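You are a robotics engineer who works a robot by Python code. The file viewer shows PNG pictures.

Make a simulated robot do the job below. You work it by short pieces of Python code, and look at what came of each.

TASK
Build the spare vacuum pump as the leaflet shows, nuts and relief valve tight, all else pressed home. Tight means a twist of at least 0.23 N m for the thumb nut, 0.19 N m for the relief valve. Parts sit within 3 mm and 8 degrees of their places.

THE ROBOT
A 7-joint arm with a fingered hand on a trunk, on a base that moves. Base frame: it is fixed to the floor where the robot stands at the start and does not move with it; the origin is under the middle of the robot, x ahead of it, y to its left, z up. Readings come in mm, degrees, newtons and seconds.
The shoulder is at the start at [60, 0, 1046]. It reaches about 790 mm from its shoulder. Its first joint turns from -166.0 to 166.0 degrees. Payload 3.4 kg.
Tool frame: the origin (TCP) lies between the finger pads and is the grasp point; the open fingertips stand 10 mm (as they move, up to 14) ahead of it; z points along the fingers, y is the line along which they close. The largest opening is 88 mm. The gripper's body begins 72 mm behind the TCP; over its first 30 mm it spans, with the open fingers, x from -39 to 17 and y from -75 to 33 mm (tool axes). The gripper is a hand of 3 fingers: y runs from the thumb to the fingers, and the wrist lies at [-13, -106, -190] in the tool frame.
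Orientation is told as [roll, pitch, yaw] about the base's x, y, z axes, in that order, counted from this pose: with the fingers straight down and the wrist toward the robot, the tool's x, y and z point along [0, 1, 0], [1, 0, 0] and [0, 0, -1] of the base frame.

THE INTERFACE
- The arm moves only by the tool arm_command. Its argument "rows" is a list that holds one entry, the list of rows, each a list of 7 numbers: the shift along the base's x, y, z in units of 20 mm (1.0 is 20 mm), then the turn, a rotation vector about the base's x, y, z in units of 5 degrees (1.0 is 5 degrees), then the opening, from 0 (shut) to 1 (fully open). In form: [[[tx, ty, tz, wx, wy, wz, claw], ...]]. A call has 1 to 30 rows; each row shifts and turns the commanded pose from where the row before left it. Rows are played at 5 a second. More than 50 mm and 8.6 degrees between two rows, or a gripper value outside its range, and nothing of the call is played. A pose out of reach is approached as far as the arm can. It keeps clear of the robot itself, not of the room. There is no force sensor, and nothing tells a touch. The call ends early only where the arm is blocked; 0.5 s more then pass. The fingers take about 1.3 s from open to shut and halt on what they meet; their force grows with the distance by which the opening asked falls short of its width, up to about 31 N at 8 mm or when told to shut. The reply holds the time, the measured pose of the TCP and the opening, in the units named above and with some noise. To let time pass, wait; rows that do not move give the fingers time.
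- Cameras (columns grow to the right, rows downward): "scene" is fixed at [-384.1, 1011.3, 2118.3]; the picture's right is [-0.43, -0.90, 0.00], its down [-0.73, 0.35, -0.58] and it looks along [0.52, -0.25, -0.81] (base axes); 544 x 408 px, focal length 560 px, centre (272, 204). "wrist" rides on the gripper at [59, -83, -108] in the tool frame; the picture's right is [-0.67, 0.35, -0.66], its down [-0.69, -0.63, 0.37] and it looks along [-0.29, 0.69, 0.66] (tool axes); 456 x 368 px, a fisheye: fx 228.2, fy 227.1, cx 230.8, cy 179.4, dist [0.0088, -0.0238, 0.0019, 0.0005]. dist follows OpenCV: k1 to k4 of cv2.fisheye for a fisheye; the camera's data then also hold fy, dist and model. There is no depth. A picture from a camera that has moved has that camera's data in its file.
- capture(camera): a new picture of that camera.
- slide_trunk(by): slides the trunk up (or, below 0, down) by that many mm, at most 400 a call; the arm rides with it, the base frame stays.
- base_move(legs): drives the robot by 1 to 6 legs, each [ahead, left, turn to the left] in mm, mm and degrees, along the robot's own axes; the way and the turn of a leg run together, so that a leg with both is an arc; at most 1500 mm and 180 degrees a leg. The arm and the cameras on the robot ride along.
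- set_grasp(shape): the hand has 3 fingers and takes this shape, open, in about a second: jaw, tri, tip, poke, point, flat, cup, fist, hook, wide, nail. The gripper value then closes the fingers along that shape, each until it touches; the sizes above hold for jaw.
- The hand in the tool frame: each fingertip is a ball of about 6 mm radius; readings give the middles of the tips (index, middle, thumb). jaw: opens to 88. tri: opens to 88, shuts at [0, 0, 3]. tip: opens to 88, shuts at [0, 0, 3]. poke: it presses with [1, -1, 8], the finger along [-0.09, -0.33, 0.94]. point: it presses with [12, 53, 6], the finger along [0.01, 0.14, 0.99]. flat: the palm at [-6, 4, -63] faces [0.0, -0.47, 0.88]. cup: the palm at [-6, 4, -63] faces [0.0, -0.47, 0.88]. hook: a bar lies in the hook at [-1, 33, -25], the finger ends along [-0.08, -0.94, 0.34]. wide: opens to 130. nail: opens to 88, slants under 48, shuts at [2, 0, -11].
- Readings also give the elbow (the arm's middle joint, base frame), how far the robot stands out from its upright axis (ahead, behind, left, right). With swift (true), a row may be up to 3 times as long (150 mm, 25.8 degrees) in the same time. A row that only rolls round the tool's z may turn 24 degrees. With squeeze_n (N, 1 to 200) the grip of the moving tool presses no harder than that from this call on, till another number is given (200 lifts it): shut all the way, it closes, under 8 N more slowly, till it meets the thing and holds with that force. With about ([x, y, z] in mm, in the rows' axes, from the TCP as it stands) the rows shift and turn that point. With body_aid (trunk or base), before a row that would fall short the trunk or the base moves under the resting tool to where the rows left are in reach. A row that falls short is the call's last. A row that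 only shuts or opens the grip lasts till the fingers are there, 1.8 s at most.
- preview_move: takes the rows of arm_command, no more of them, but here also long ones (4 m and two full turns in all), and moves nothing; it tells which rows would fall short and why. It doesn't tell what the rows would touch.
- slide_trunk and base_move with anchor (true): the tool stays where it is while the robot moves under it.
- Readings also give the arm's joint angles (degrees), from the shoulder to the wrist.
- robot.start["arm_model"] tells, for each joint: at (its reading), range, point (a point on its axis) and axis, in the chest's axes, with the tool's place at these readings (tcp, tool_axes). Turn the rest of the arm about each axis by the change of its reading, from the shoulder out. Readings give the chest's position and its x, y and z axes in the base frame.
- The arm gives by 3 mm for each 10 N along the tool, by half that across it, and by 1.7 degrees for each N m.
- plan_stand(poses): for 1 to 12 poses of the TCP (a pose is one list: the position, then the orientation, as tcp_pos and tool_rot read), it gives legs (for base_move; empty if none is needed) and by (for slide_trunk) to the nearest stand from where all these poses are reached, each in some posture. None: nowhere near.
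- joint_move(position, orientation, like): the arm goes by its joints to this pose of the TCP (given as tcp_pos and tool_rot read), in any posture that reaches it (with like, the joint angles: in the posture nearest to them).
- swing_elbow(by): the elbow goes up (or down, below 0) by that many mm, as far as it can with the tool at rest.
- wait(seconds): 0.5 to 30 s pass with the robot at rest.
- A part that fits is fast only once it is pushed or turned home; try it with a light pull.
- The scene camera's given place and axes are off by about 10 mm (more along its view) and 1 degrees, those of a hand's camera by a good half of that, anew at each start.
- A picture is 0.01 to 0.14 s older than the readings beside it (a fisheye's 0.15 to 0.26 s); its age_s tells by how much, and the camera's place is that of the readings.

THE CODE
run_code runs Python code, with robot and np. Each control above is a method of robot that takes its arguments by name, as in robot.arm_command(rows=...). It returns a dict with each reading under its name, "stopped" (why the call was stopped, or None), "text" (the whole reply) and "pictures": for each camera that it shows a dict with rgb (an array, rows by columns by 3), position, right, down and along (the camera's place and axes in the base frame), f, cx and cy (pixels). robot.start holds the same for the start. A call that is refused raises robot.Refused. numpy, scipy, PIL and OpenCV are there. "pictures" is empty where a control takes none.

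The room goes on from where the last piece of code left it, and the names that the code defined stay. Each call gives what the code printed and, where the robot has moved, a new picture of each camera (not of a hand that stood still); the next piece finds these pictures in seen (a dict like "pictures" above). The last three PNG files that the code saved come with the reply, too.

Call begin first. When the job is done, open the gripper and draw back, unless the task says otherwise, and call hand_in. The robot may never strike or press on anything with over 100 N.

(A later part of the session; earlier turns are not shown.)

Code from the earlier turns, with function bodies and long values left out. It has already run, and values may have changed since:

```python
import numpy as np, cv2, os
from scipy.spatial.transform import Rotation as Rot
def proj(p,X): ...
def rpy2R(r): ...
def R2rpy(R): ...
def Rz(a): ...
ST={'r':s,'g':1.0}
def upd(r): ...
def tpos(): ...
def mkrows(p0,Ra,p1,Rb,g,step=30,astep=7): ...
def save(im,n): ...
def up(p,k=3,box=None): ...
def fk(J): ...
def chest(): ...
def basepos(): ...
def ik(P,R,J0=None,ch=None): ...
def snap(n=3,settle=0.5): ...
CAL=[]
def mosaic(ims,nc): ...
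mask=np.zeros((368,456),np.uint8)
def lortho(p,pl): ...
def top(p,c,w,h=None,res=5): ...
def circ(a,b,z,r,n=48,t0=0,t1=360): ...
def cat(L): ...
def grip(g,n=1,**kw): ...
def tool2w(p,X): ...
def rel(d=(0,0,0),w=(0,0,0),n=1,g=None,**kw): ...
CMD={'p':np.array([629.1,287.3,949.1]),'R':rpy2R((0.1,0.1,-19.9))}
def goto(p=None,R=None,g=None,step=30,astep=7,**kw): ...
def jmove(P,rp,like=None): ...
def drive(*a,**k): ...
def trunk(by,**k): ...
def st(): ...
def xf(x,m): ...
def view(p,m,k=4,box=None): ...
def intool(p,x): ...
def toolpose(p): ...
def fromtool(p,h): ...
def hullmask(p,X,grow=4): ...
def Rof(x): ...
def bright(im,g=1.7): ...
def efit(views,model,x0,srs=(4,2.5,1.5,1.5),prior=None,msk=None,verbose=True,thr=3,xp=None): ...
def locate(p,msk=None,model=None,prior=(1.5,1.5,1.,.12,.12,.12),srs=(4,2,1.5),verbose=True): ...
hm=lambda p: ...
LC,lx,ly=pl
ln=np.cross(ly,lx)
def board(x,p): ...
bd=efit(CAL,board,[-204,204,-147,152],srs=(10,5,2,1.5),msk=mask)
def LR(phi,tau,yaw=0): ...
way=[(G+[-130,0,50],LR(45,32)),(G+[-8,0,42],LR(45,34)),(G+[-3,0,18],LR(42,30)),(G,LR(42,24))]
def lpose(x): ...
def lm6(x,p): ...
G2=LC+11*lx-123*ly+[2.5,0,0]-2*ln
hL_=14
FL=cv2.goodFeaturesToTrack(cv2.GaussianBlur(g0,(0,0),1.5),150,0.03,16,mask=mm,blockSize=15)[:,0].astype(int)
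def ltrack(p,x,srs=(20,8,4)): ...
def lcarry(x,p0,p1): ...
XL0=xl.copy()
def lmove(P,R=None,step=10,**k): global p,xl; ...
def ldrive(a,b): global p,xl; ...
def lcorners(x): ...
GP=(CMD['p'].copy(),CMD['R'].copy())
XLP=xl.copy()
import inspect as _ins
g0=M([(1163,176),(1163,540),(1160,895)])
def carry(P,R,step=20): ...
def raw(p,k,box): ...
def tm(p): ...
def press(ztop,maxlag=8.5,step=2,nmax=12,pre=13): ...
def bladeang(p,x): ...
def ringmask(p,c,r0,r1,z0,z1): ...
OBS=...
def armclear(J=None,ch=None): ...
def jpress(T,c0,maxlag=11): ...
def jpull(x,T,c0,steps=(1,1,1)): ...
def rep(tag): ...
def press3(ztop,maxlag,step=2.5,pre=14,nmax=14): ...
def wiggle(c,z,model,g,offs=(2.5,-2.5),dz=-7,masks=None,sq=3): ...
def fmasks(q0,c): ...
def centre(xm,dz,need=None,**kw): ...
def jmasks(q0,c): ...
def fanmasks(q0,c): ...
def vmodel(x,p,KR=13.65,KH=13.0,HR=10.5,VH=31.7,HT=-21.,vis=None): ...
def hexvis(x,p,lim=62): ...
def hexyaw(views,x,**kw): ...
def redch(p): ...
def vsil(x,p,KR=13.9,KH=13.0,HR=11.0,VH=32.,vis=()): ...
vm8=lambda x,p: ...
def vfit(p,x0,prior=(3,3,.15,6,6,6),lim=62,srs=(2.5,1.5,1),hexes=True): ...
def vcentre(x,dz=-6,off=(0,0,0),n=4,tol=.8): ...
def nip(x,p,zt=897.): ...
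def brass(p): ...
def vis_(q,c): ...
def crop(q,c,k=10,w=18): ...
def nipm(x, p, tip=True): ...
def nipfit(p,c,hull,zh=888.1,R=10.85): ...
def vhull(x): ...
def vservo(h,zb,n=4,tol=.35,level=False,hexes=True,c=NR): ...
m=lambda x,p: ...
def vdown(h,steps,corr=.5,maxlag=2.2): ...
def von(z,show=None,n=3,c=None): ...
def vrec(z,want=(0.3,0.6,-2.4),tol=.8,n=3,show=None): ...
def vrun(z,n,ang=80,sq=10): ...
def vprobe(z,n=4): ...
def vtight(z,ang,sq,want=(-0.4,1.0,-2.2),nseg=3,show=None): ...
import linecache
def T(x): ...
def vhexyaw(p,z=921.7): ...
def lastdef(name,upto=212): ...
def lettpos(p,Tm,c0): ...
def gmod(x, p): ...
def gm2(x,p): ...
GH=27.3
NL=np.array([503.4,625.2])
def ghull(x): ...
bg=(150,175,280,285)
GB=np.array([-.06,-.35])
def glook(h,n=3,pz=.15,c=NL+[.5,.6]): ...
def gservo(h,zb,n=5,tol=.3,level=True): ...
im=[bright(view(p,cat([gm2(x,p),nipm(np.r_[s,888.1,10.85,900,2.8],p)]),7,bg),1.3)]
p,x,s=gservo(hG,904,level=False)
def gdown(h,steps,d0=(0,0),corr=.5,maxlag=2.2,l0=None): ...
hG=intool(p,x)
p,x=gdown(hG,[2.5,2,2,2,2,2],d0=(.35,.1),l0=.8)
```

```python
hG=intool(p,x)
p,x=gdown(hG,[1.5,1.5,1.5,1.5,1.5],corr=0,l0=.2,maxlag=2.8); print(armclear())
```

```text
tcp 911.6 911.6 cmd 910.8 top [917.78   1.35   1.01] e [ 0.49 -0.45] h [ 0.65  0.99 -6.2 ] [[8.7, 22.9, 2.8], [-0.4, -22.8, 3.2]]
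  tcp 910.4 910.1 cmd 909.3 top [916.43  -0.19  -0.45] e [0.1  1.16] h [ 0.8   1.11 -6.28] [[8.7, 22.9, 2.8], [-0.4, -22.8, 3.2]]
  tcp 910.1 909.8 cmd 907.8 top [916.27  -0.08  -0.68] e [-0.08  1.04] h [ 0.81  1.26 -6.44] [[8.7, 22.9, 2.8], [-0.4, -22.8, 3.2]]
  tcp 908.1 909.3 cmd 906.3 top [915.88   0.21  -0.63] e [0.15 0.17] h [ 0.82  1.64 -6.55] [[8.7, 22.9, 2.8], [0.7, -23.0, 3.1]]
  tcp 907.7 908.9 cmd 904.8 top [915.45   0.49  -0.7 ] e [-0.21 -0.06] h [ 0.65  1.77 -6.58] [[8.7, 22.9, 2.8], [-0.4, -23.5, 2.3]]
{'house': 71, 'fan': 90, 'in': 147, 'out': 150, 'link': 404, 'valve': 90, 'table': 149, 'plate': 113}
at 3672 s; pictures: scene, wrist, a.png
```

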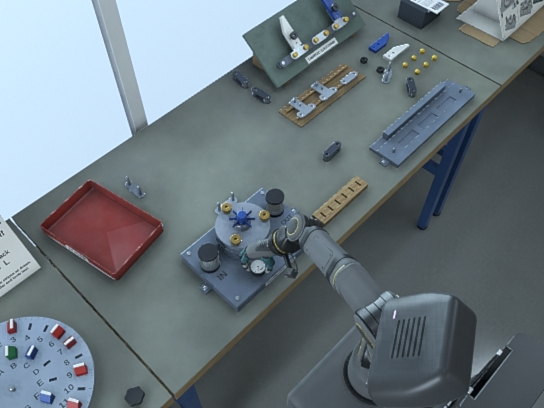

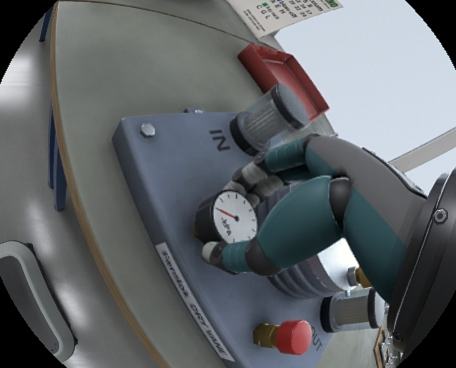

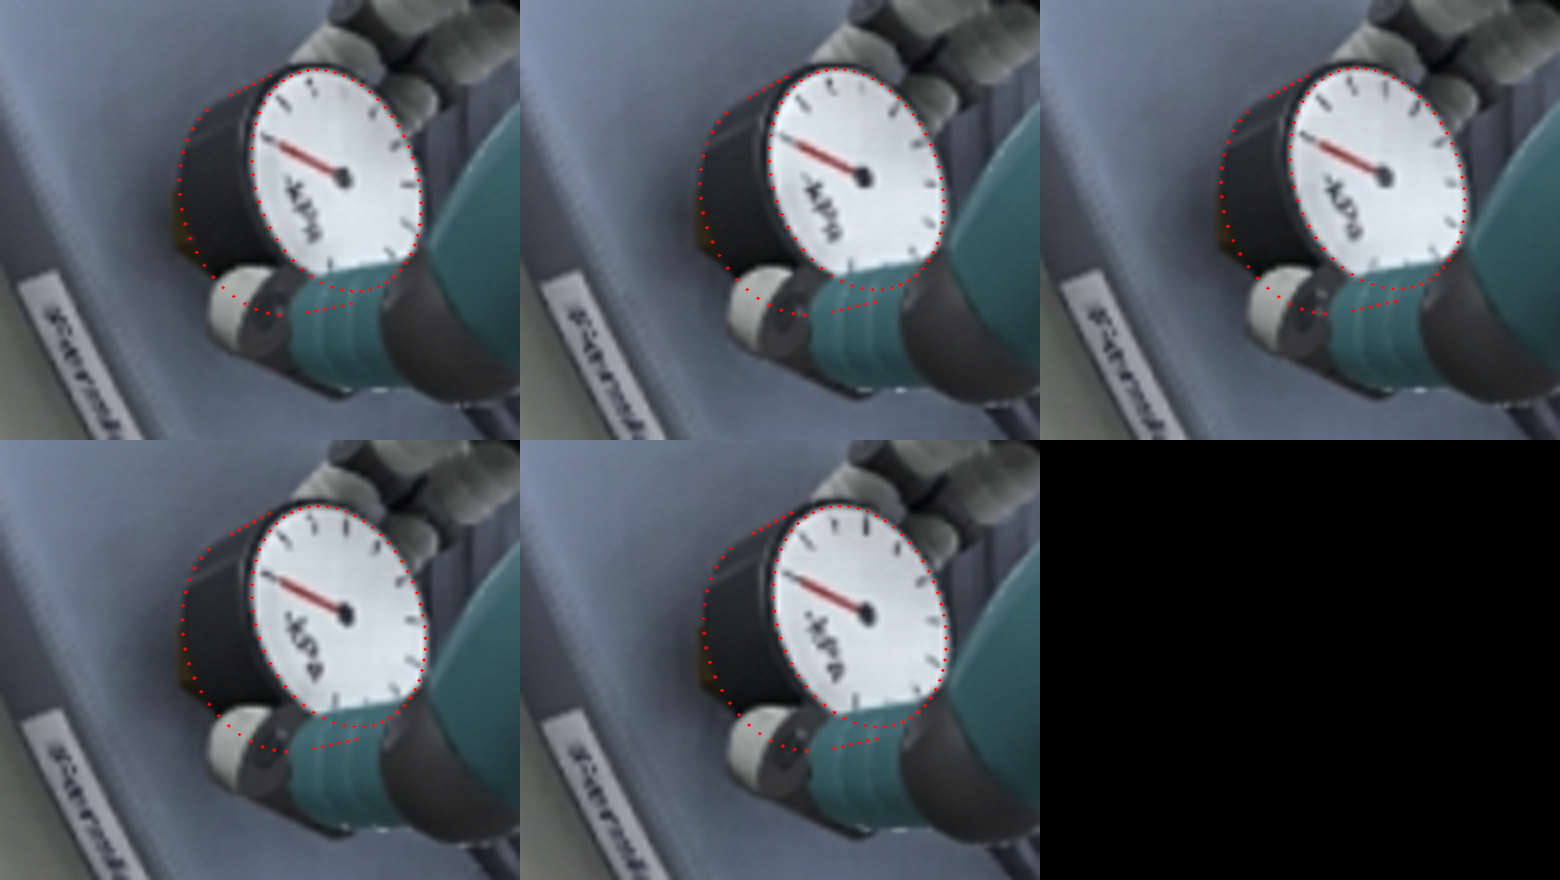

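```python
rel((0,0,3),n=2); grip(0.46,1); grip(0.54,2); rel((0,0,75),n=8); goto(None,(0,0,35))
upd(robot.set_grasp(shape='poke')); ST['g']=1.0
rel((0,0,-30),n=3)
def gfit(p,z=915.8):
    x=efit([p],gm2,np.r_[NL,z,0,0,0],prior=[3,3,.1,.2,.2,.01],msk=hm,srs=(3,2,1),verbose=False); s=nipfit(p,x[:2],ghull(x))
    x2=efit([p],gm2,np.r_[s,z,0,0,0],prior=[.1,.1,3,.2,.2,.01],msk=hm,srs=(2,1.5,1),verbose=False); print('  gauge',x[:3],'nip',s,'z if on axis',round(x2[2],1)); return x
p=snap(3); x=gfit(p); d=x[:3]-tool2w(p,np.array([1.8,0,8.])); print(d); assert np.hypot(*d[:2])<6; rel((d[0]-.5,d[1]-.3,0))
q=press(916,maxlag=9,step=2.5,nmax=9)
p=snap(3); x=gfit(p)
save(np.hstack([raw(q,5,bg),view(p,gm2(x,p),5,bg)]),'a.png')
```

```text
gauge [504.41 625.16 915.92] nip [504.41 625.16] z if on axis 916.3
[  2.38  -0.56 -30.22]
  cmd 926.5 tcp [505.1 624.7 925.7] tip [ 2.1 -1.3  1.5] tipw [502.9 625.6 924.2] None
  cmd 924.0 tcp [504.8 624.1 925.3] tip [ 2.1 -1.3  1.5] tipw [502.6 625.1 923.8] None
  cmd 921.5 tcp [504.9 624.4 924.5] tip [ 1.6 -0.9  1.8] tipw [503.2 625.2 922.7] None
  cmd 919.0 tcp [505.6 624.3 923.8] tip [ 1.6 -0.9  1.8] tipw [504.  625.1 922. ] None
  cmd 916.5 tcp [505.9 624.4 923.7] tip [ 1.8 -2.3  1.5] tipw [503.  624.5 922.2] None
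  cmd 914.0 tcp [505.8 624.3 923.8] tip [ 2.5 -0.4  1.8] tipw [504.  626.1 922. ] None
  gauge [503.54 625.47 915.86] nip [503.54 625.47] z if on axis 916.0
at 3692 s; pictures: scene, wrist, a.png
```

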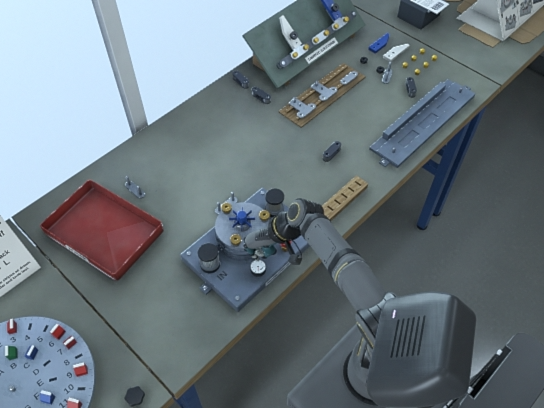

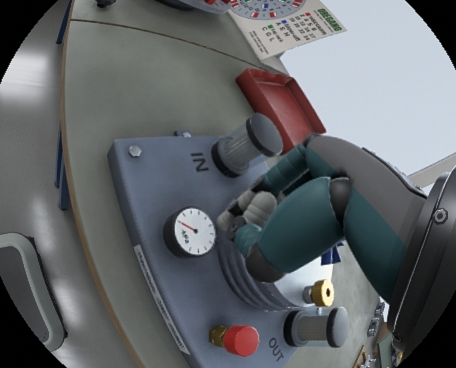

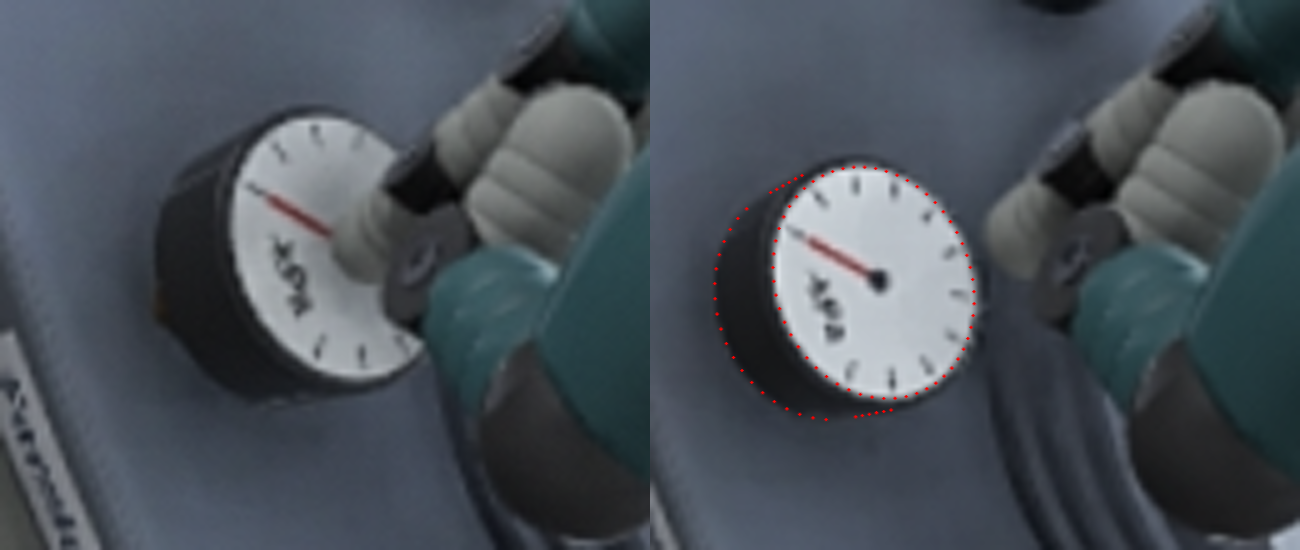

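```python
rel((0,0,35),n=4); upd(robot.set_grasp(shape='tri')); grip(0.56,3); rel((0,0,-35),n=4)
def gmasks(q0,c):
    mS=np.zeros((368,456),np.uint8); uv=proj(q0,np.array([[563+a,693+b,882.5] for a in(-12,12) for b in(-16,16)])).astype(np.int32); cv2.fillConvexPoly(mS,cv2.convexHull(uv),1)
    uv=proj(q0,np.array([[476,b,z] for b in(570,640) for z in(858,884)])).astype(np.int32); cv2.fillConvexPoly(mS,cv2.convexHull(uv),1)
    mT=ringmask(q0,c,0,20,915.7,915.9)*(tm(q0)>0); mT[:,238:]=0; mT[232:]=0; return mS,mT
qs=wiggle(x[:2],915.8,gm2,0.56,masks=gmasks,offs=(2.0,-2.5),dz=-7.5)
save(mosaic([bright(raw(q,5,bg),1.2) for q in qs],2),'a.png')
```

```text
part [503.3  625.4  916.21] d [  0.46   3.57 -39.09] tips [[7.2, 31.3, 3.2], [0.1, -31.4, 2.7]]
  part [504.42 626.14 916.48] d [ 0.6  -0.37  0.3 ] tips [[7.2, 31.3, 3.2], [0.1, -31.4, 2.7]]
off 2.0 shut: static [-0.1   0.32] part [-0.03  0.51] [[6.3, 20.2, 2.9], [-0.2, -27.6, 2.5]] | open: static [ 0.02 -0.01] part [0.01 0.01]
  part [504.71 626.18 916.12] d [-2.29 -2.4   0.11] tips [[6.7, 31.2, 4.0], [0.0, -32.3, 3.1]]
  part [503.67 625.55 916.51] d [-1.54 -0.84 -0.05] tips [[6.7, 31.2, 4.0], [0.0, -32.3, 3.1]]
  part [503.07 625.07 916.68] d [-0.41 -0.1   0.77] tips [[6.7, 31.2, 4.0], [0.0, -32.3, 3.1]]
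off -2.5 shut: static [-0.2   0.37] part [-0.02  0.52] [[7.0, 24.4, 3.1], [0.0, -25.1, 2.1]] | open: static [-0.01 -0.01] part [ 0. -0.]
at 3714 s; pictures: scene, wrist, a.png
```

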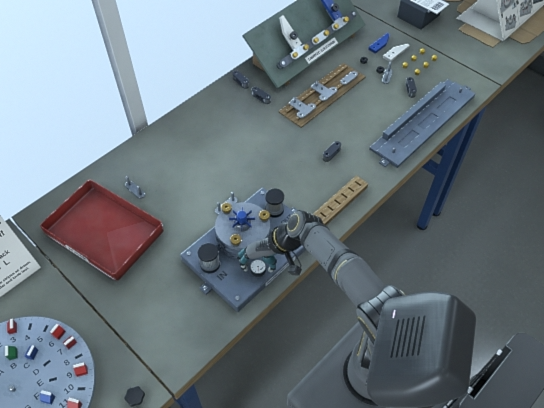

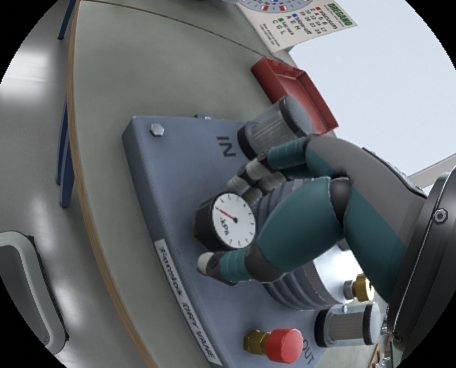

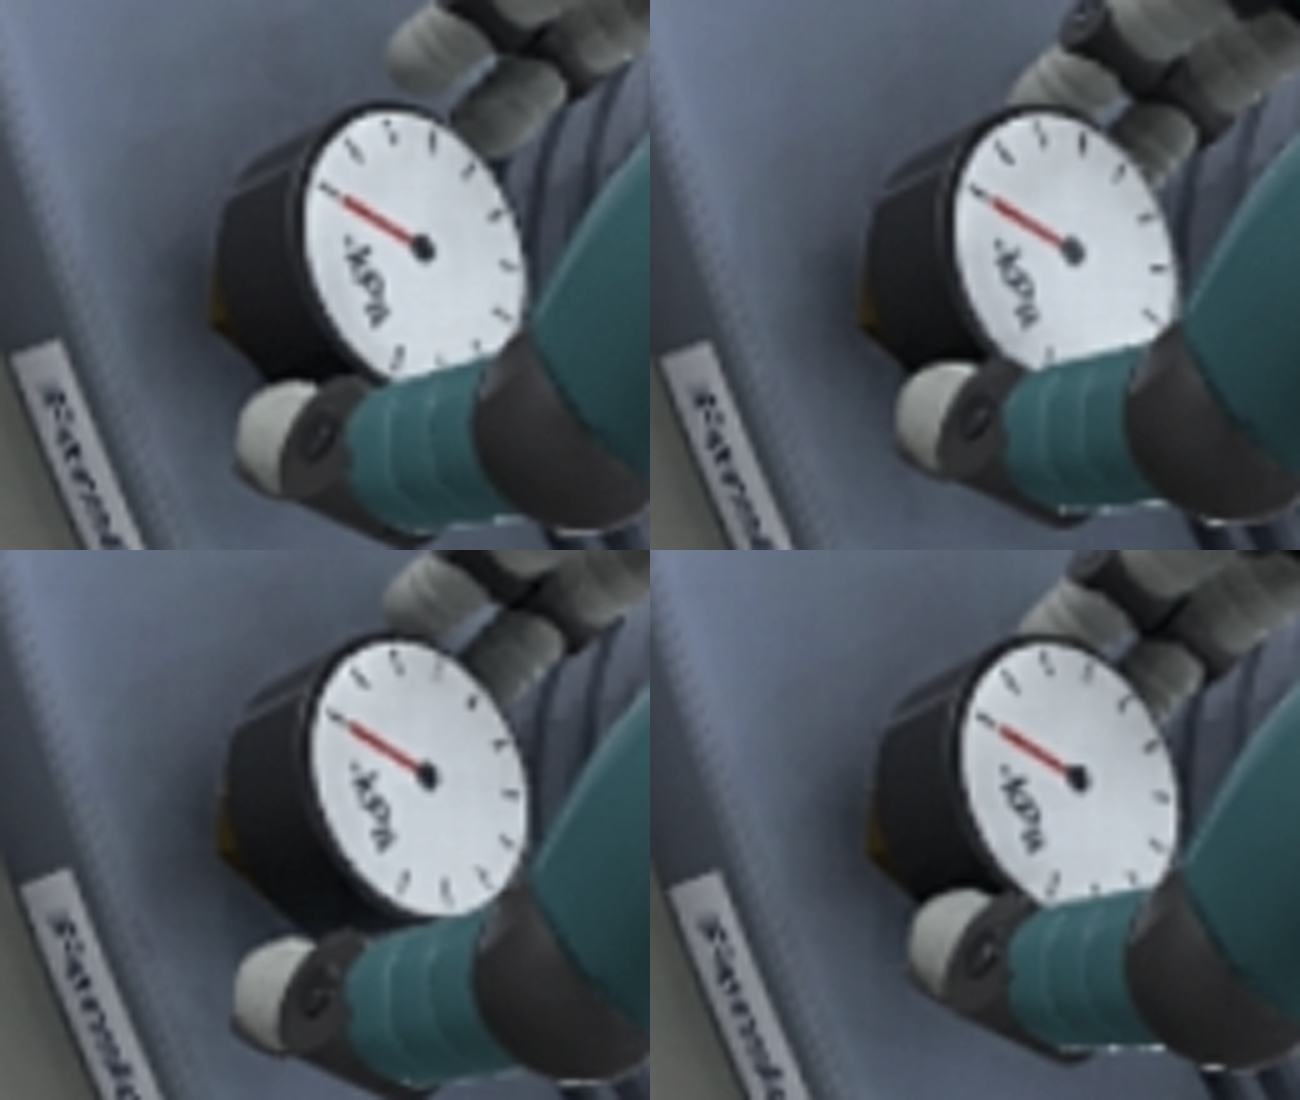

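```python
rel((0,0,70),n=7); goto((*CMD['p'][:2],1060)); carry((640,520,1060),rpy2R((0,0,0))); pT=snap(4); qT=dict(pT); locate(qT,srs=(3,2,1.5))
carry((560,530,1040),rpy2R((0,0,0))); pG=snap(4)
xg_=efit([pG],gm2,np.r_[NL,916,0,0,0],prior=[3,3,.1,.2,.2,.01],msk=hm,srs=(3,2,1))
im1=top(qT,np.array([590,576,940.]),330,250,3); im2=top(pG,xg_[:3],50,50,15)
save(np.hstack([bright(im1,1.2),im2]),'a.png')
save(up(pG,3,(0,40,330,368)),'b.png')
print('blade',bladeang(qT,np.r_[608.3,575.8,984]))
```

```text
J [ 58.  20.  62.  76. -18.  57.   0.] clear 171 fan
  loc [-0.98  0.35  1.4   0.   -0.02 -0.02] n 123 med 0.14
J [ 80. -14.  58. 101.  30.  53. -31.] clear 166 fan
  fit [503.35 625.92 915.99   0.09  -0.04   0.  ] n 78 med 0.06
blade -0.1134253699303202
at 3722 s; pictures: scene, wrist, a.png, b.png
```

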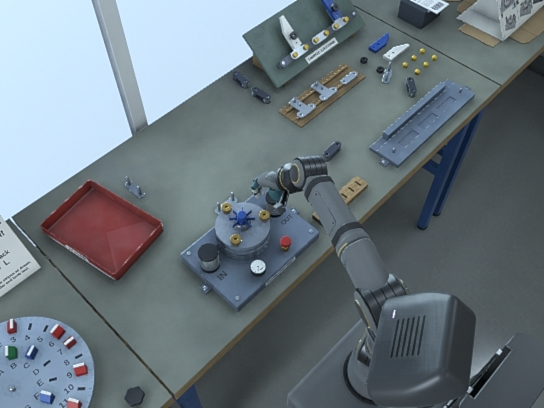

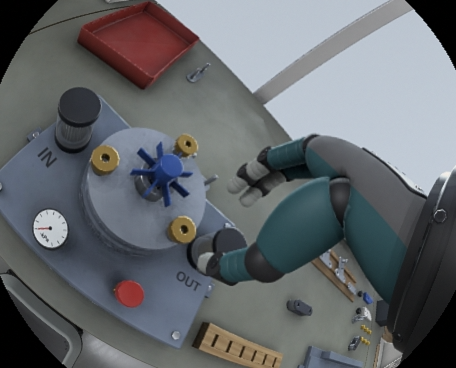

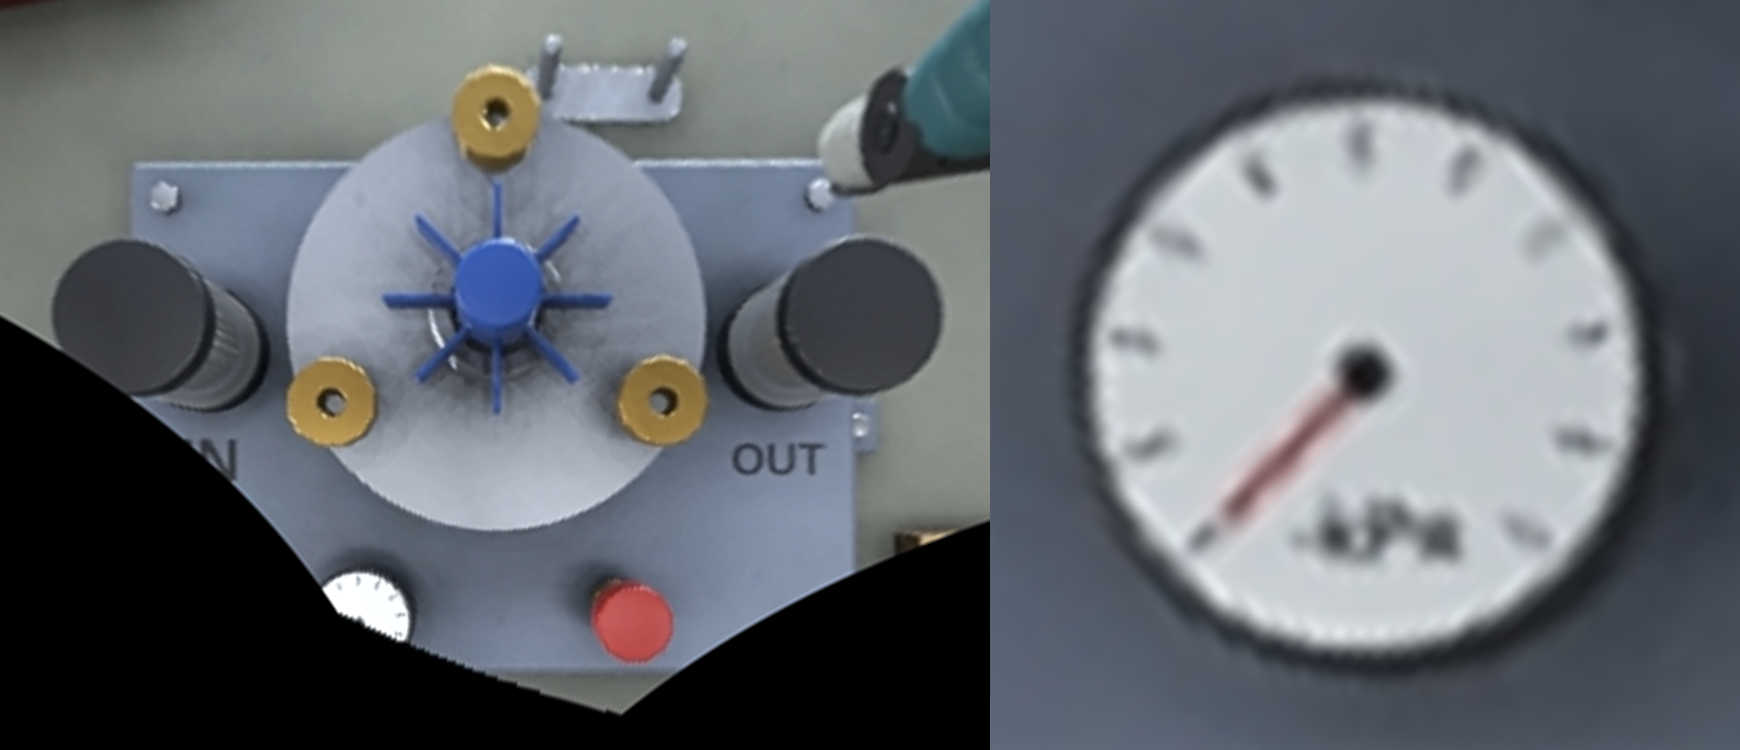

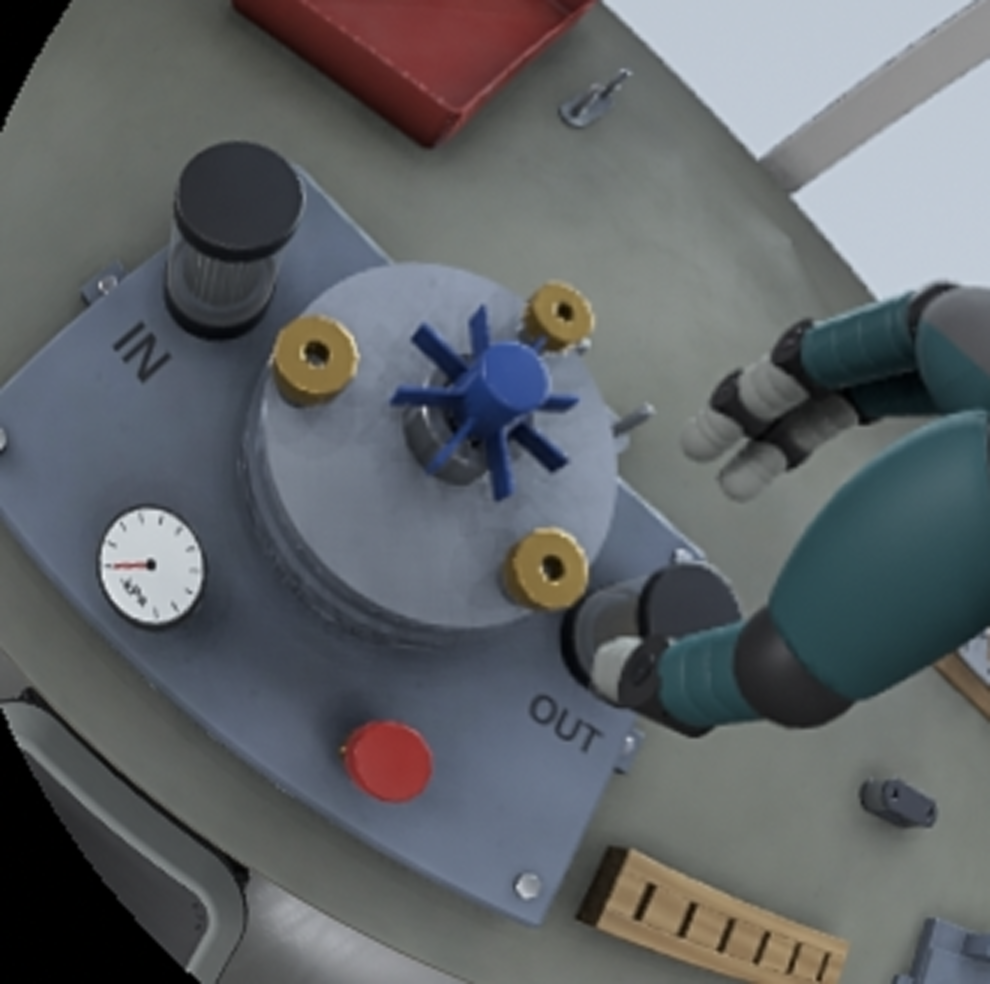

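```python
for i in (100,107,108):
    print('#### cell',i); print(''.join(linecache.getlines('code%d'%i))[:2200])
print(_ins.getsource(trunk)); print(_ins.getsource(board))
print(type(g0),np.shape(g0),np.shape(FL),hL_,bd,np.shape(mask),ln,XL0,XLP,GP,G2,[ (w[0],R2rpy(w[1]) if np.ndim(w[1])==2 else w[1]) for w in way])
print(lcorners(XL0).round(),lcorners(XLP).round())
```

```text
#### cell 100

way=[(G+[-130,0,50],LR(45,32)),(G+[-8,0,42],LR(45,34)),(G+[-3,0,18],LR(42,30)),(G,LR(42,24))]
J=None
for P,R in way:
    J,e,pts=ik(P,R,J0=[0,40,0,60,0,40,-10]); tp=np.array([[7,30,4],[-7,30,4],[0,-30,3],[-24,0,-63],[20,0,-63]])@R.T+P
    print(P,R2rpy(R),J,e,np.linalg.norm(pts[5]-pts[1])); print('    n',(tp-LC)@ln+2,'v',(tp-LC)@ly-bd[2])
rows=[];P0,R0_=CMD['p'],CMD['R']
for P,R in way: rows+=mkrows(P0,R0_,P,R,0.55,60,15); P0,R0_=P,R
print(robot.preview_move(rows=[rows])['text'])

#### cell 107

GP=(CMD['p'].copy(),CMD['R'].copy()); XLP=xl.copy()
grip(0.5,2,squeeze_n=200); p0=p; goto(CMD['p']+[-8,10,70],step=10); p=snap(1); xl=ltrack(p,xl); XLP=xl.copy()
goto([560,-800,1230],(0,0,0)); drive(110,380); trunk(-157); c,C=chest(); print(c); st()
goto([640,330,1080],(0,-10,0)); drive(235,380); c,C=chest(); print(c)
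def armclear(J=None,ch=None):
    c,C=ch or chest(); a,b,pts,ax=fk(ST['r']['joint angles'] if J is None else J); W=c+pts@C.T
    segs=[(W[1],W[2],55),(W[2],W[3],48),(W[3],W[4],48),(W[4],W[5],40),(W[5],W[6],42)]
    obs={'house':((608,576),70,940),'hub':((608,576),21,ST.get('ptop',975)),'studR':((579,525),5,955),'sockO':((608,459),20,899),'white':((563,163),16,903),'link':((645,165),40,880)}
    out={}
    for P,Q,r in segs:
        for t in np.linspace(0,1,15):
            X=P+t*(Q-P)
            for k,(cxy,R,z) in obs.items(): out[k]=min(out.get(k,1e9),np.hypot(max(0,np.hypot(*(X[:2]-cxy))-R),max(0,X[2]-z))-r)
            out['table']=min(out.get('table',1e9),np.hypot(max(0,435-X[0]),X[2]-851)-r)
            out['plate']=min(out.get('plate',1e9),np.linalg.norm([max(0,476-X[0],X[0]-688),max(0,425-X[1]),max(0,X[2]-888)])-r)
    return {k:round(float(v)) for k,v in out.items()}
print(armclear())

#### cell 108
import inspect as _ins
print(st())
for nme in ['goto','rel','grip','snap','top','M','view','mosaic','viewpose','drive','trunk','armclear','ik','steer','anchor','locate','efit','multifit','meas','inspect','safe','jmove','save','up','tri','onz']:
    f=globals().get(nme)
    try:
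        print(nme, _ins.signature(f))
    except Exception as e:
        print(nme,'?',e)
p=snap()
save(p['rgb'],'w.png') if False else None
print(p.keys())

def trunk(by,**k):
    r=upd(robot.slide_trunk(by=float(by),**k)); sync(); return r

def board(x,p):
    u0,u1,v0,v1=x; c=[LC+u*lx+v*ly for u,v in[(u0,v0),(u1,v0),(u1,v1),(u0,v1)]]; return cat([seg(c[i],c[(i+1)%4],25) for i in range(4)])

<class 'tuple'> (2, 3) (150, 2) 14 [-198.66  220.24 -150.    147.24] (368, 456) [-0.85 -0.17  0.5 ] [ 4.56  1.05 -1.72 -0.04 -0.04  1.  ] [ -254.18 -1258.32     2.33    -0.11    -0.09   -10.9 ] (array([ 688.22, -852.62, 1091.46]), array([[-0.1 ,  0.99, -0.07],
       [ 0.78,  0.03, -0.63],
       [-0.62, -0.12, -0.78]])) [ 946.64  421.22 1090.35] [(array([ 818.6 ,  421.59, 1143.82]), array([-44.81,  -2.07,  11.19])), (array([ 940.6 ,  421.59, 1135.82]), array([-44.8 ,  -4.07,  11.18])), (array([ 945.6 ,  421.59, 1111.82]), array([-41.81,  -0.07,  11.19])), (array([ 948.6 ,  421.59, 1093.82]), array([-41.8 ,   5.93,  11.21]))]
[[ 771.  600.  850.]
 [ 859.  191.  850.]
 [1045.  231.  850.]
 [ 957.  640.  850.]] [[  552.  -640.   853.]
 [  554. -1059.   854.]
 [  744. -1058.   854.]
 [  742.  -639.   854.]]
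at 3722 s; pictures: none, as the robot has not moved
```

```python
g0,m0=lortho(CAL[5],(LC,lx,ly)); _=ltrack(CAL[5],np.zeros(6))
grip(0.55,1); goto((540,530,1090)); r=trunk(ST['r']['trunk travel left (down, up)'][1]-3); st(); print(chest()[0])
carry((560,500,1235),rpy2R((0,0,0))); st()
drive(110,-100,0); drive(110,-740,0); st(); print(basepos())
p=snap(2); xl=ltrack(p,XLP); save(view(p,lm6(xl,p),2,[0,0,456,368]),'a.png')
```

```text
leaf [-0.  0.  0.  0. -0.  0.] n 150 med 0.0 
  corners [[769.0, 601.0, 851.0], [851.0, 190.0, 852.0], [1037.0, 227.0, 852.0], [956.0, 638.0, 852.0]]
t 3725.6 pos [ 539.89  528.82 1247.1 ] err [0. 0. 0.] rpy [-0.1  0.2 -0.1] w 48.1 tri J [79.3, -16.7, 51.8, 93.5, 31.0, 64.3, -30.6] tips [[7.1, 29.8, 3.8], [-8.3, 31.3, 3.7], [0.0, -31.1, 1.4]]
[  83.28  593.09 1112.9 ]
J [ 83.  -8.  59.  91.  23.  60. -29.] clear 336 table
t 3726.5 pos [ 559.73  500.79 1235.7 ] err [-0.27  0.79  0.7 ] rpy [ 0.3 -0.1 -0.1] w 48.1 tri J [82.1, -6.9, 58.3, 90.1, 22.7, 60.1, -28.1] tips [[7.1, 29.8, 3.8], [-8.3, 31.3, 3.7], [0.0, -31.1, 1.4]]
base [113.84 -82.71  -0.3 ] [533.0, 268.0, 273.0, 271.0]
base [ 107.52 -746.96   -0.9 ] [533.0, 269.0, 278.0, 280.0]
t 3735.3 pos [ 583.42 -843.   1235.1 ] err [0. 0. 0.] rpy [ 0.3 -0.3 -0.4] w 48.1 tri J [82.1, -6.9, 58.2, 90.2, 22.8, 60.0, -28.1] tips [[7.1, 29.8, 3.8], [-8.3, 31.3, 3.7], [0.0, -31.1, 1.4]]
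[ 107.59 -746.77   -0.9 ]
  leaf [ -253.54 -1257.46     3.03    -0.02    -0.15   -11.03] n 138 med 0.04 
  corners [[553.0, -639.0, 854.0], [554.0, -1057.0, 854.0], [744.0, -1057.0, 855.0], [743.0, -638.0, 855.0]]
at 3736 s; pictures: scene, wrist, a.png
```

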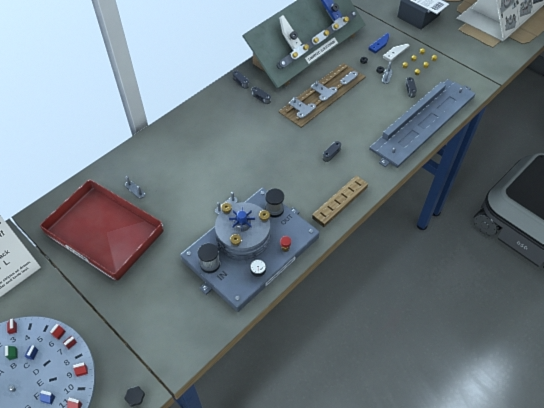

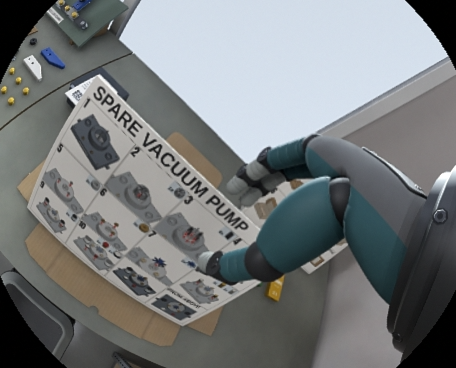

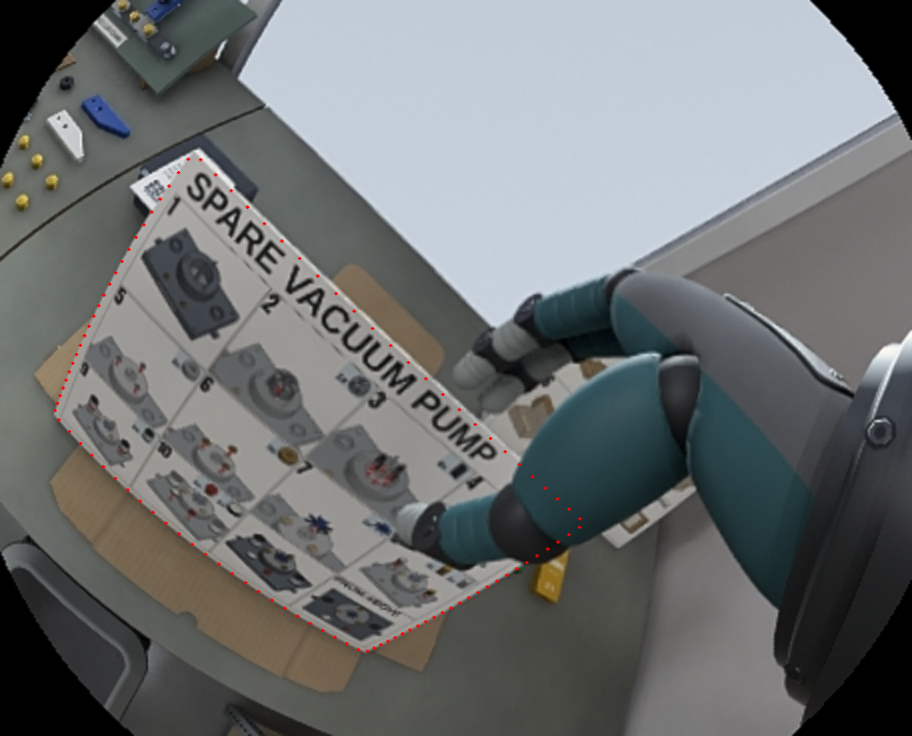

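```python
def lmap(P,R,xa,xb):
    ta,Ra=lpose(xa); tb,Rb=lpose(xb); D=Rb@Ra.T; return D@(np.array(P,float)-LC-ta)+LC+tb,D@R
XA=np.array([2.5,0.5,0,0,0,0.7])
W2=[lmap(P_,R_,XA,xl) for P_,R_ in way[:3]+[(G2,LR(39,23))]]
for P_,R_ in W2: print(P_,R2rpy(R_))
print('last release',GP[0],R2rpy(GP[1]))
J=None; rows=[]; Pp,Rp_=CMD['p'],CMD['R']
for P_,R_ in W2:
    J,e,pts=ik(P_,R_,J); print(J.round(),round(e,1)); rows+=mkrows(Pp,Rp_,P_,R_,0.55,60,15); Pp,Rp_=P_,R_
print(robot.preview_move(rows=[rows])['text'])
for P_,R_ in W2:
    t_,Rl=lpose(xl); tp=np.array([[7,30,4],[-7,30,4],[0,-30,3],[-24,0,-63],[20,0,-63]])@R_.T+P_; tl=(tp-LC-t_)@Rl
    print('    n',(tl@ln).round(),'v',(tl@ly-bd[2]).round())
```

```text
[ 563.68 -823.29 1146.68] [-44.84  -2.22  -0.54]
[ 683.15 -848.1  1139.  ] [-44.84  -4.22  -0.55]
[ 688.11 -849.13 1115.01] [-41.84  -0.22  -0.54]
[ 689.11 -849.72 1093.55] [-38.84   6.78  -0.52]
last release [ 688.22 -852.62 1091.46] [-38.5   6.9   1.8]
[ 80. -48.  67. 123.  20.  29. -30.] 0.2
[115. -46.  93.  97.  21.  27. -26.] 0.0
[121. -45.  99.  94.  22.  30. -27.] 0.0
[128. -45. 105.  88.  23.  37. -30.] 0.1
every row is in reach
fingertips at the last pose, as now bent (base frame): [[970.0, -542.0, 1084.0], [976.0, -553.0, 1093.0], [915.0, -567.0, 1097.0]]
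    n [104. 109. 158. 166. 149.] v [34. 26. 61. -9. 17.]
    n [-3.  2. 50. 60. 42.] v [-20. -28.   9. -61. -35.]
    n [-20. -15.  35.  41.  26.] v [  1.  -7.  26. -46. -20.]
    n [-32. -29.  25.  23.  12.] v [ 22.  14.  41. -32.  -7.]
at 3736 s; pictures: scene, wrist
```

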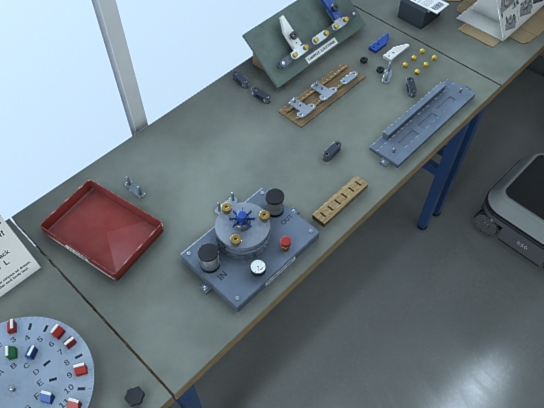

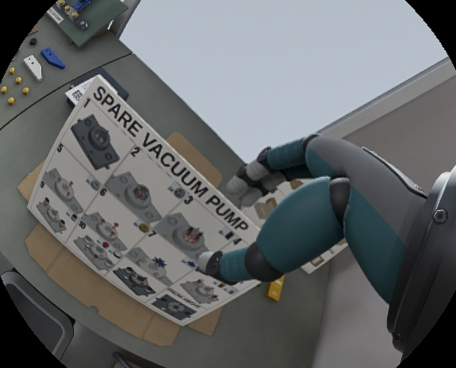

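```python
Pn=np.array([550,-830,1240.]); Ja=np.array(ST['r']['joint angles']); Jb,e,_=ik(Pn,rpy2R((0,0,0)),np.array([0,20,0,95,0,55,0.])); print(Jb.round(),e)
c,C=chest()
for t_ in np.linspace(0,1,7):
    a_,b_,pts,ax_=fk(Ja+t_*(Jb-Ja)); print((c+C@a_).round(),(c+C@pts[3]).round())
J=Jb
for P_,R_ in W2: J,e,pts=ik(P_,R_,J); print(J.round(),round(e,1))
ch2=(c+[240-basepos()[0],520-basepos()[1],0],C)
for J_ in (J,np.array([128,-45,105,88,23,37,-30.])):
    for P_,R_ in [((760,400,1270),Rz(-9)@LR(39,23)),((825,405,1268),LR(39,23)),((860,408,1180),LR(39,23)),(G2,LR(39,23))]:
        J_,e,pts=ik(P_,R_,J_,ch2); print('  end',J_.round(),round(e,1),min(armclear(J_,ch2).values()))
```

```text
[  9. -11.  -8.  97.  10.  59. -20.] 0.07399861361829765
[ 585. -845. 1235.] [ 197. -733. 1373.]
[ 579. -840. 1237.] [ 189. -731. 1373.]
[ 573. -836. 1240.] [ 181. -730. 1374.]
[ 566. -833. 1243.] [ 173. -732. 1374.]
[ 560. -831. 1244.] [ 164. -736. 1374.]
[ 555. -830. 1243.] [ 157. -743. 1374.]
[ 550. -830. 1240.] [ 151. -751. 1374.]
[ 22. -12.  30. 123. -59.  43.  31.] 0.0
[ 24.  17.  33.  97. -76.  48.  35.] 0.1
[ 24.  21.  34.  94. -72.  49.  31.] 0.0
[ 25.  26.  35.  88. -65.  52.  22.] 0.0
  end [ 38.   8.  43.  77. -40.  65.  -9.] 0.0 211
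  end [ 31.  24.  45.  60. -47.  66. -16.] 0.0 211
  end [ 28.  30.  41.  69. -54.  55.  -6.] 0.0 211
  end [ 13.  56.  36.  42. -64.  56.  -6.] 0.0 208
  end [118. -28.  89.  77.  12.  58. -38.] 0.0 211
  end [142. -32. 109.  60.  22.  60. -46.] 0.1 211
  end [142. -39. 114.  69.  25.  47. -45.] 0.0 211
  end [160. -62. 122.  42.  32.  49. -36.] 0.0 185
at 3736 s; pictures: none, as the robot has not moved
```

```python
jmove(Pn,(0,0,0),like=[float(v) for v in Jb]); upd(robot.wait(seconds=.5)); st()
goto(*W2[0],step=20,astep=5); p=snap(2); xl=ltrack(p,xl); st()
W2=[lmap(P_,R_,XA,xl) for P_,R_ in way[:3]+[(G2,LR(39,23))]]
goto(*W2[1],step=12,astep=4); st(); goto(*W2[2],step=5,astep=3); p=snap(2); xl=ltrack(p,xl)
goto(*W2[3],step=4,astep=3); st(); p=snap(2); xl=ltrack(p,xl); XLP2=xl.copy()
save(view(p,lm6(xl,p),2,[0,0,456,368]),'a.png')
```

```text
t 3738.6 pos [ 549.51 -829.47 1240.7 ] err [-0.49  0.53  0.7 ] rpy [0. 0. 0.] w 48.1 tri J [12.3, -11.0, -4.7, 97.0, 11.6, 59.0, -20.9] tips [[7.1, 29.8, 3.8], [-8.3, 31.3, 3.7], [0.0, -31.1, 1.4]]
  leaf [ -254.72 -1258.55     2.15    -0.03     0.03   -10.85] n 149 med 0.07 
  corners [[551.0, -640.0, 854.0], [553.0, -1059.0, 854.0], [743.0, -1058.0, 854.0], [741.0, -639.0, 854.0]]
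t 3741.4 pos [ 563.93 -822.9  1146.7 ] err [0.24 0.39 0.02] rpy [-44.8  -2.2  -0.4] w 48.1 tri J [18.0, -10.7, 26.6, 122.3, -60.2, 43.3, 31.8] tips [[7.1, 29.8, 3.8], [-8.3, 31.3, 3.7], [0.0, -31.1, 1.4]]
t 3744.2 pos [ 683.69 -850.38 1136.7 ] err [ 1.2  -1.34 -1.24] rpy [-44.8  -4.1  -0.3] w 48.1 tri J [17.4, 15.9, 25.3, 97.0, -73.4, 45.9, 34.4] tips [[7.1, 29.8, 3.8], [-8.3, 31.3, 3.7], [0.0, -31.1, 1.4]]
  leaf [ -254.38 -1258.33     2.66    -0.06    -0.03   -10.94] n 100 med 0.08 
  corners [[551.0, -640.0, 854.0], [553.0, -1058.0, 854.0], [743.0, -1058.0, 854.0], [741.0, -639.0, 854.0]]
t 3747.9 pos [ 688.58 -852.43 1091.4 ] err [ 0.28 -1.79 -1.07] rpy [-38.6   6.9  -0.3] w 48.1 tri J [19.6, 24.9, 27.3, 88.2, -60.8, 49.5, 19.8] tips [[7.1, 29.8, 3.8], [-8.3, 31.3, 3.7], [0.0, -31.1, 1.4]]
  leaf [ -254.85 -1258.68     1.78    -0.04    -0.03   -10.93] n 117 med 0.08 
  corners [[551.0, -640.0, 853.0], [553.0, -1059.0, 853.0], [743.0, -1058.0, 854.0], [741.0, -639.0, 853.0]]
at 3748 s; pictures: scene, wrist, a.png
```

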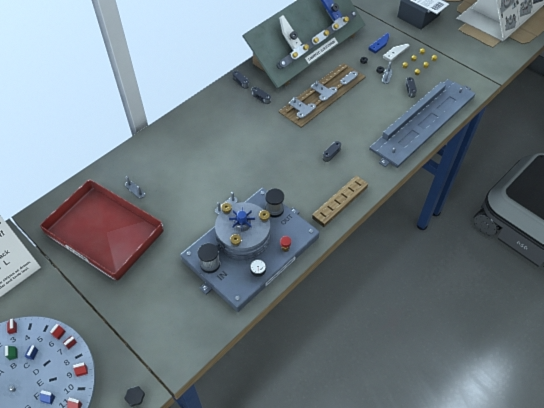

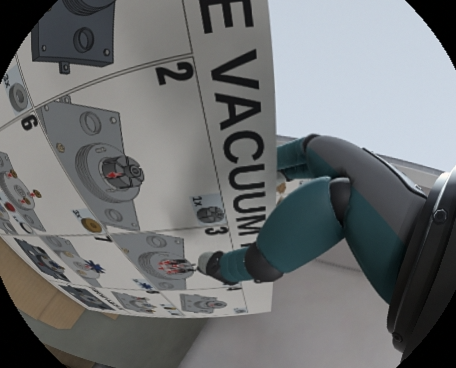

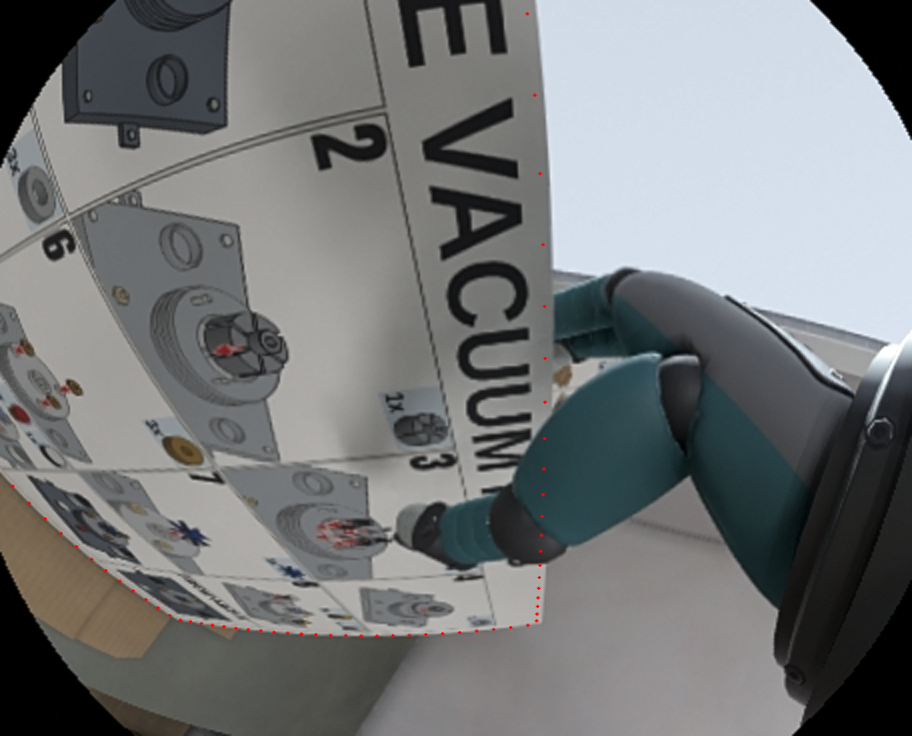

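```python
grip(0.2,2,squeeze_n=20); grip(0.0,3); st(); p=snap(2); xl=ltrack(p,xl)
cs=lcorners(xl); piv=cs[:2].mean(0); axl=cs[1]-cs[0]; axl[2]=0; axl/=np.linalg.norm(axl)
def arcpt(P,a): return piv+Rot.from_rotvec(axl*np.radians(a)).as_matrix()@(P-piv)
P0=CMD['p'].copy(); sg=1 if arcpt(P0,5)[0]<P0[0] else -1; al=0
for a_ in(5,10,14):
    goto(arcpt(P0,sg*a_),step=6); p=snap(1); t_,R_=lpose(xl); Rr=Rot.from_rotvec(axl*np.radians(sg*(a_-al))).as_matrix(); al=a_
    xl=ltrack(p,np.r_[piv+Rr@(LC+t_-piv)-LC,Rot.from_matrix(Rr@R_).as_rotvec(degrees=True)])
p0=p; goto(CMD['p']+[-4,0,18],step=4); p=snap(1,1.5); xl=ltrack(p,lcarry(xl,p0,p)); st()
```

```text
t 3752.1 pos [ 688.71 -852.37 1090.9 ] err [ 0.41 -1.73 -1.57] rpy [-38.6   7.   -0.2] w 3.2 tri J [19.6, 24.9, 27.4, 88.2, -60.8, 49.5, 19.8] tips [[5.9, 2.7, 2.3], [-8.9, 7.3, 3.1], [-2.2, -5.6, 0.9]]
  leaf [ -251.78 -1258.53     2.49     0.      -0.47   -11.7 ] n 119 med 0.09 
  corners [[558.0, -639.0, 853.0], [554.0, -1058.0, 854.0], [744.0, -1059.0, 855.0], [748.0, -640.0, 855.0]]
  leaf [ -263.26 -1257.33     9.61     0.47    -5.97   -11.79] n 127 med 0.09 
  corners [[560.0, -638.0, 854.0], [555.0, -1057.0, 854.0], [744.0, -1059.0, 874.0], [749.0, -640.0, 874.0]]
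  leaf [ -274.24 -1255.58    13.03     1.03   -11.28   -11.42] n 134 med 0.09 
  corners [[561.0, -636.0, 853.0], [559.0, -1055.0, 853.0], [745.0, -1056.0, 890.0], [747.0, -637.0, 890.0]]
  leaf [ -286.07 -1256.51    16.81     1.43   -15.57   -11.34] n 139 med 0.08 
  corners [[560.0, -637.0, 853.0], [558.0, -1056.0, 854.0], [741.0, -1057.0, 905.0], [743.0, -638.0, 904.0]]
  leaf [ -285.95 -1254.82    33.13     0.66   -17.5    -14.45] n 142 med 0.08 
  corners [[576.0, -636.0, 867.0], [551.0, -1054.0, 871.0], [732.0, -1064.0, 928.0], [757.0, -646.0, 924.0]]
t 3761.0 pos [ 621.05 -848.   1136.3 ] err [-1.48  2.09  0.87] rpy [-38.6   6.9  -0.2] w 1.4 tri J [24.3, 7.1, 28.5, 101.7, -49.9, 47.7, 13.6] tips [[5.4, 4.1, 2.2], [-9.3, 4.5, 1.9], [0.0, -6.3, 1.7]]
at 3761 s; pictures: scene, wrist
```

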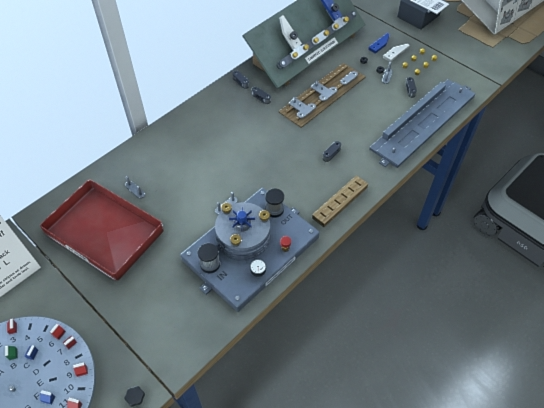

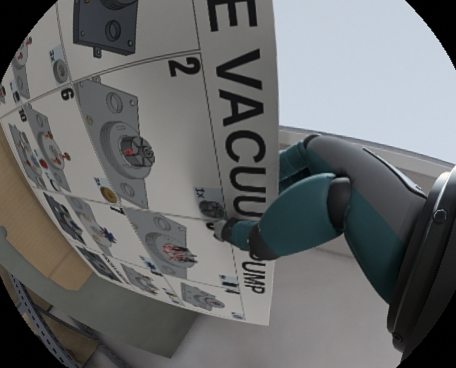

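```python
lmove(CMD['p']+[0,0,60],step=8); lmove(CMD['p']+[0,0,92],step=8)
ldrive(110,-200); ldrive(110,300)
```

```text
leaf [ -283.93 -1258.42    91.58    -0.38   -18.39   -15.51] n 144 med 0.07 
  corners [[584.0, -641.0, 922.0], [550.0, -1059.0, 932.0], [730.0, -1072.0, 992.0], [764.0, -655.0, 981.0]]
t 3764.7 pos [ 622.62 -850.08 1194.8 ] err [ 0.09  0.01 -0.63] rpy [-38.6   6.9  -0.2] w 1.2 tri J [24.7, 5.4, 28.6, 92.6, -42.9, 54.9, 3.6] tips [[6.2, 3.7, 2.4], [-11.2, 4.7, 1.5], [-1.3, -5.9, 1.9]]
  leaf [ -289.04 -1263.49   185.88    -0.11   -16.44    -9.76] n 140 med 0.08 
  corners [[554.0, -650.0, 1016.0], [562.0, -1069.0, 1029.0], [745.0, -1063.0, 1083.0], [736.0, -645.0, 1069.0]]
t 3768.4 pos [ 622.23 -848.86 1287.1 ] err [-0.3   1.23 -0.33] rpy [-38.6   6.9  -0.2] w 1.7 tri J [22.8, 8.7, 29.1, 71.8, -39.2, 69.7, -7.8] tips [[3.4, 3.0, 1.8], [-8.1, 4.1, 3.0], [-3.3, -6.8, 2.5]]
base [ 108.19 -200.91   -0.7 ] [559.0, 267.0, 278.0, 275.0]
  leaf [-284.43 -710.58  183.05    1.42  -18.27   -8.59] n 141 med 0.07 
  corners [[559.0, -95.0, 1016.0], [577.0, -513.0, 1021.0], [757.0, -505.0, 1081.0], [740.0, -86.0, 1075.0]]
t 3773.7 pos [ 623.28 -300.94 1287.6 ] err [0.04 0.09 0.  ] rpy [-38.5   7.    0. ] w 0.0 tri J [22.8, 8.7, 29.1, 71.8, -39.2, 69.7, -7.8] tips [[5.6, 3.4, 2.5], [-4.2, 4.6, 2.1], [-0.2, -6.3, 2.1]]
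base [115.03 301.08  -0.7 ] [559.0, 268.0, 272.0, 268.0]
  leaf [-279.46 -214.53  181.43   -0.39  -18.36  -12.37] n 142 med 0.07 
  corners [[578.0, 400.0, 1010.0], [566.0, -18.0, 1024.0], [747.0, -21.0, 1084.0], [758.0, 397.0, 1069.0]]
t 3778.0 pos [ 626.44  195.5  1286.5 ] err [0. 0. 0.] rpy [-38.6   6.9  -0.3] w 0.5 tri J [22.8, 8.7, 29.1, 71.8, -39.2, 69.7, -7.8] tips [[5.6, 5.5, 2.6], [-6.7, 4.3, 3.0], [1.0, -6.0, 1.9]]
at 3778 s; pictures: scene, wrist
```

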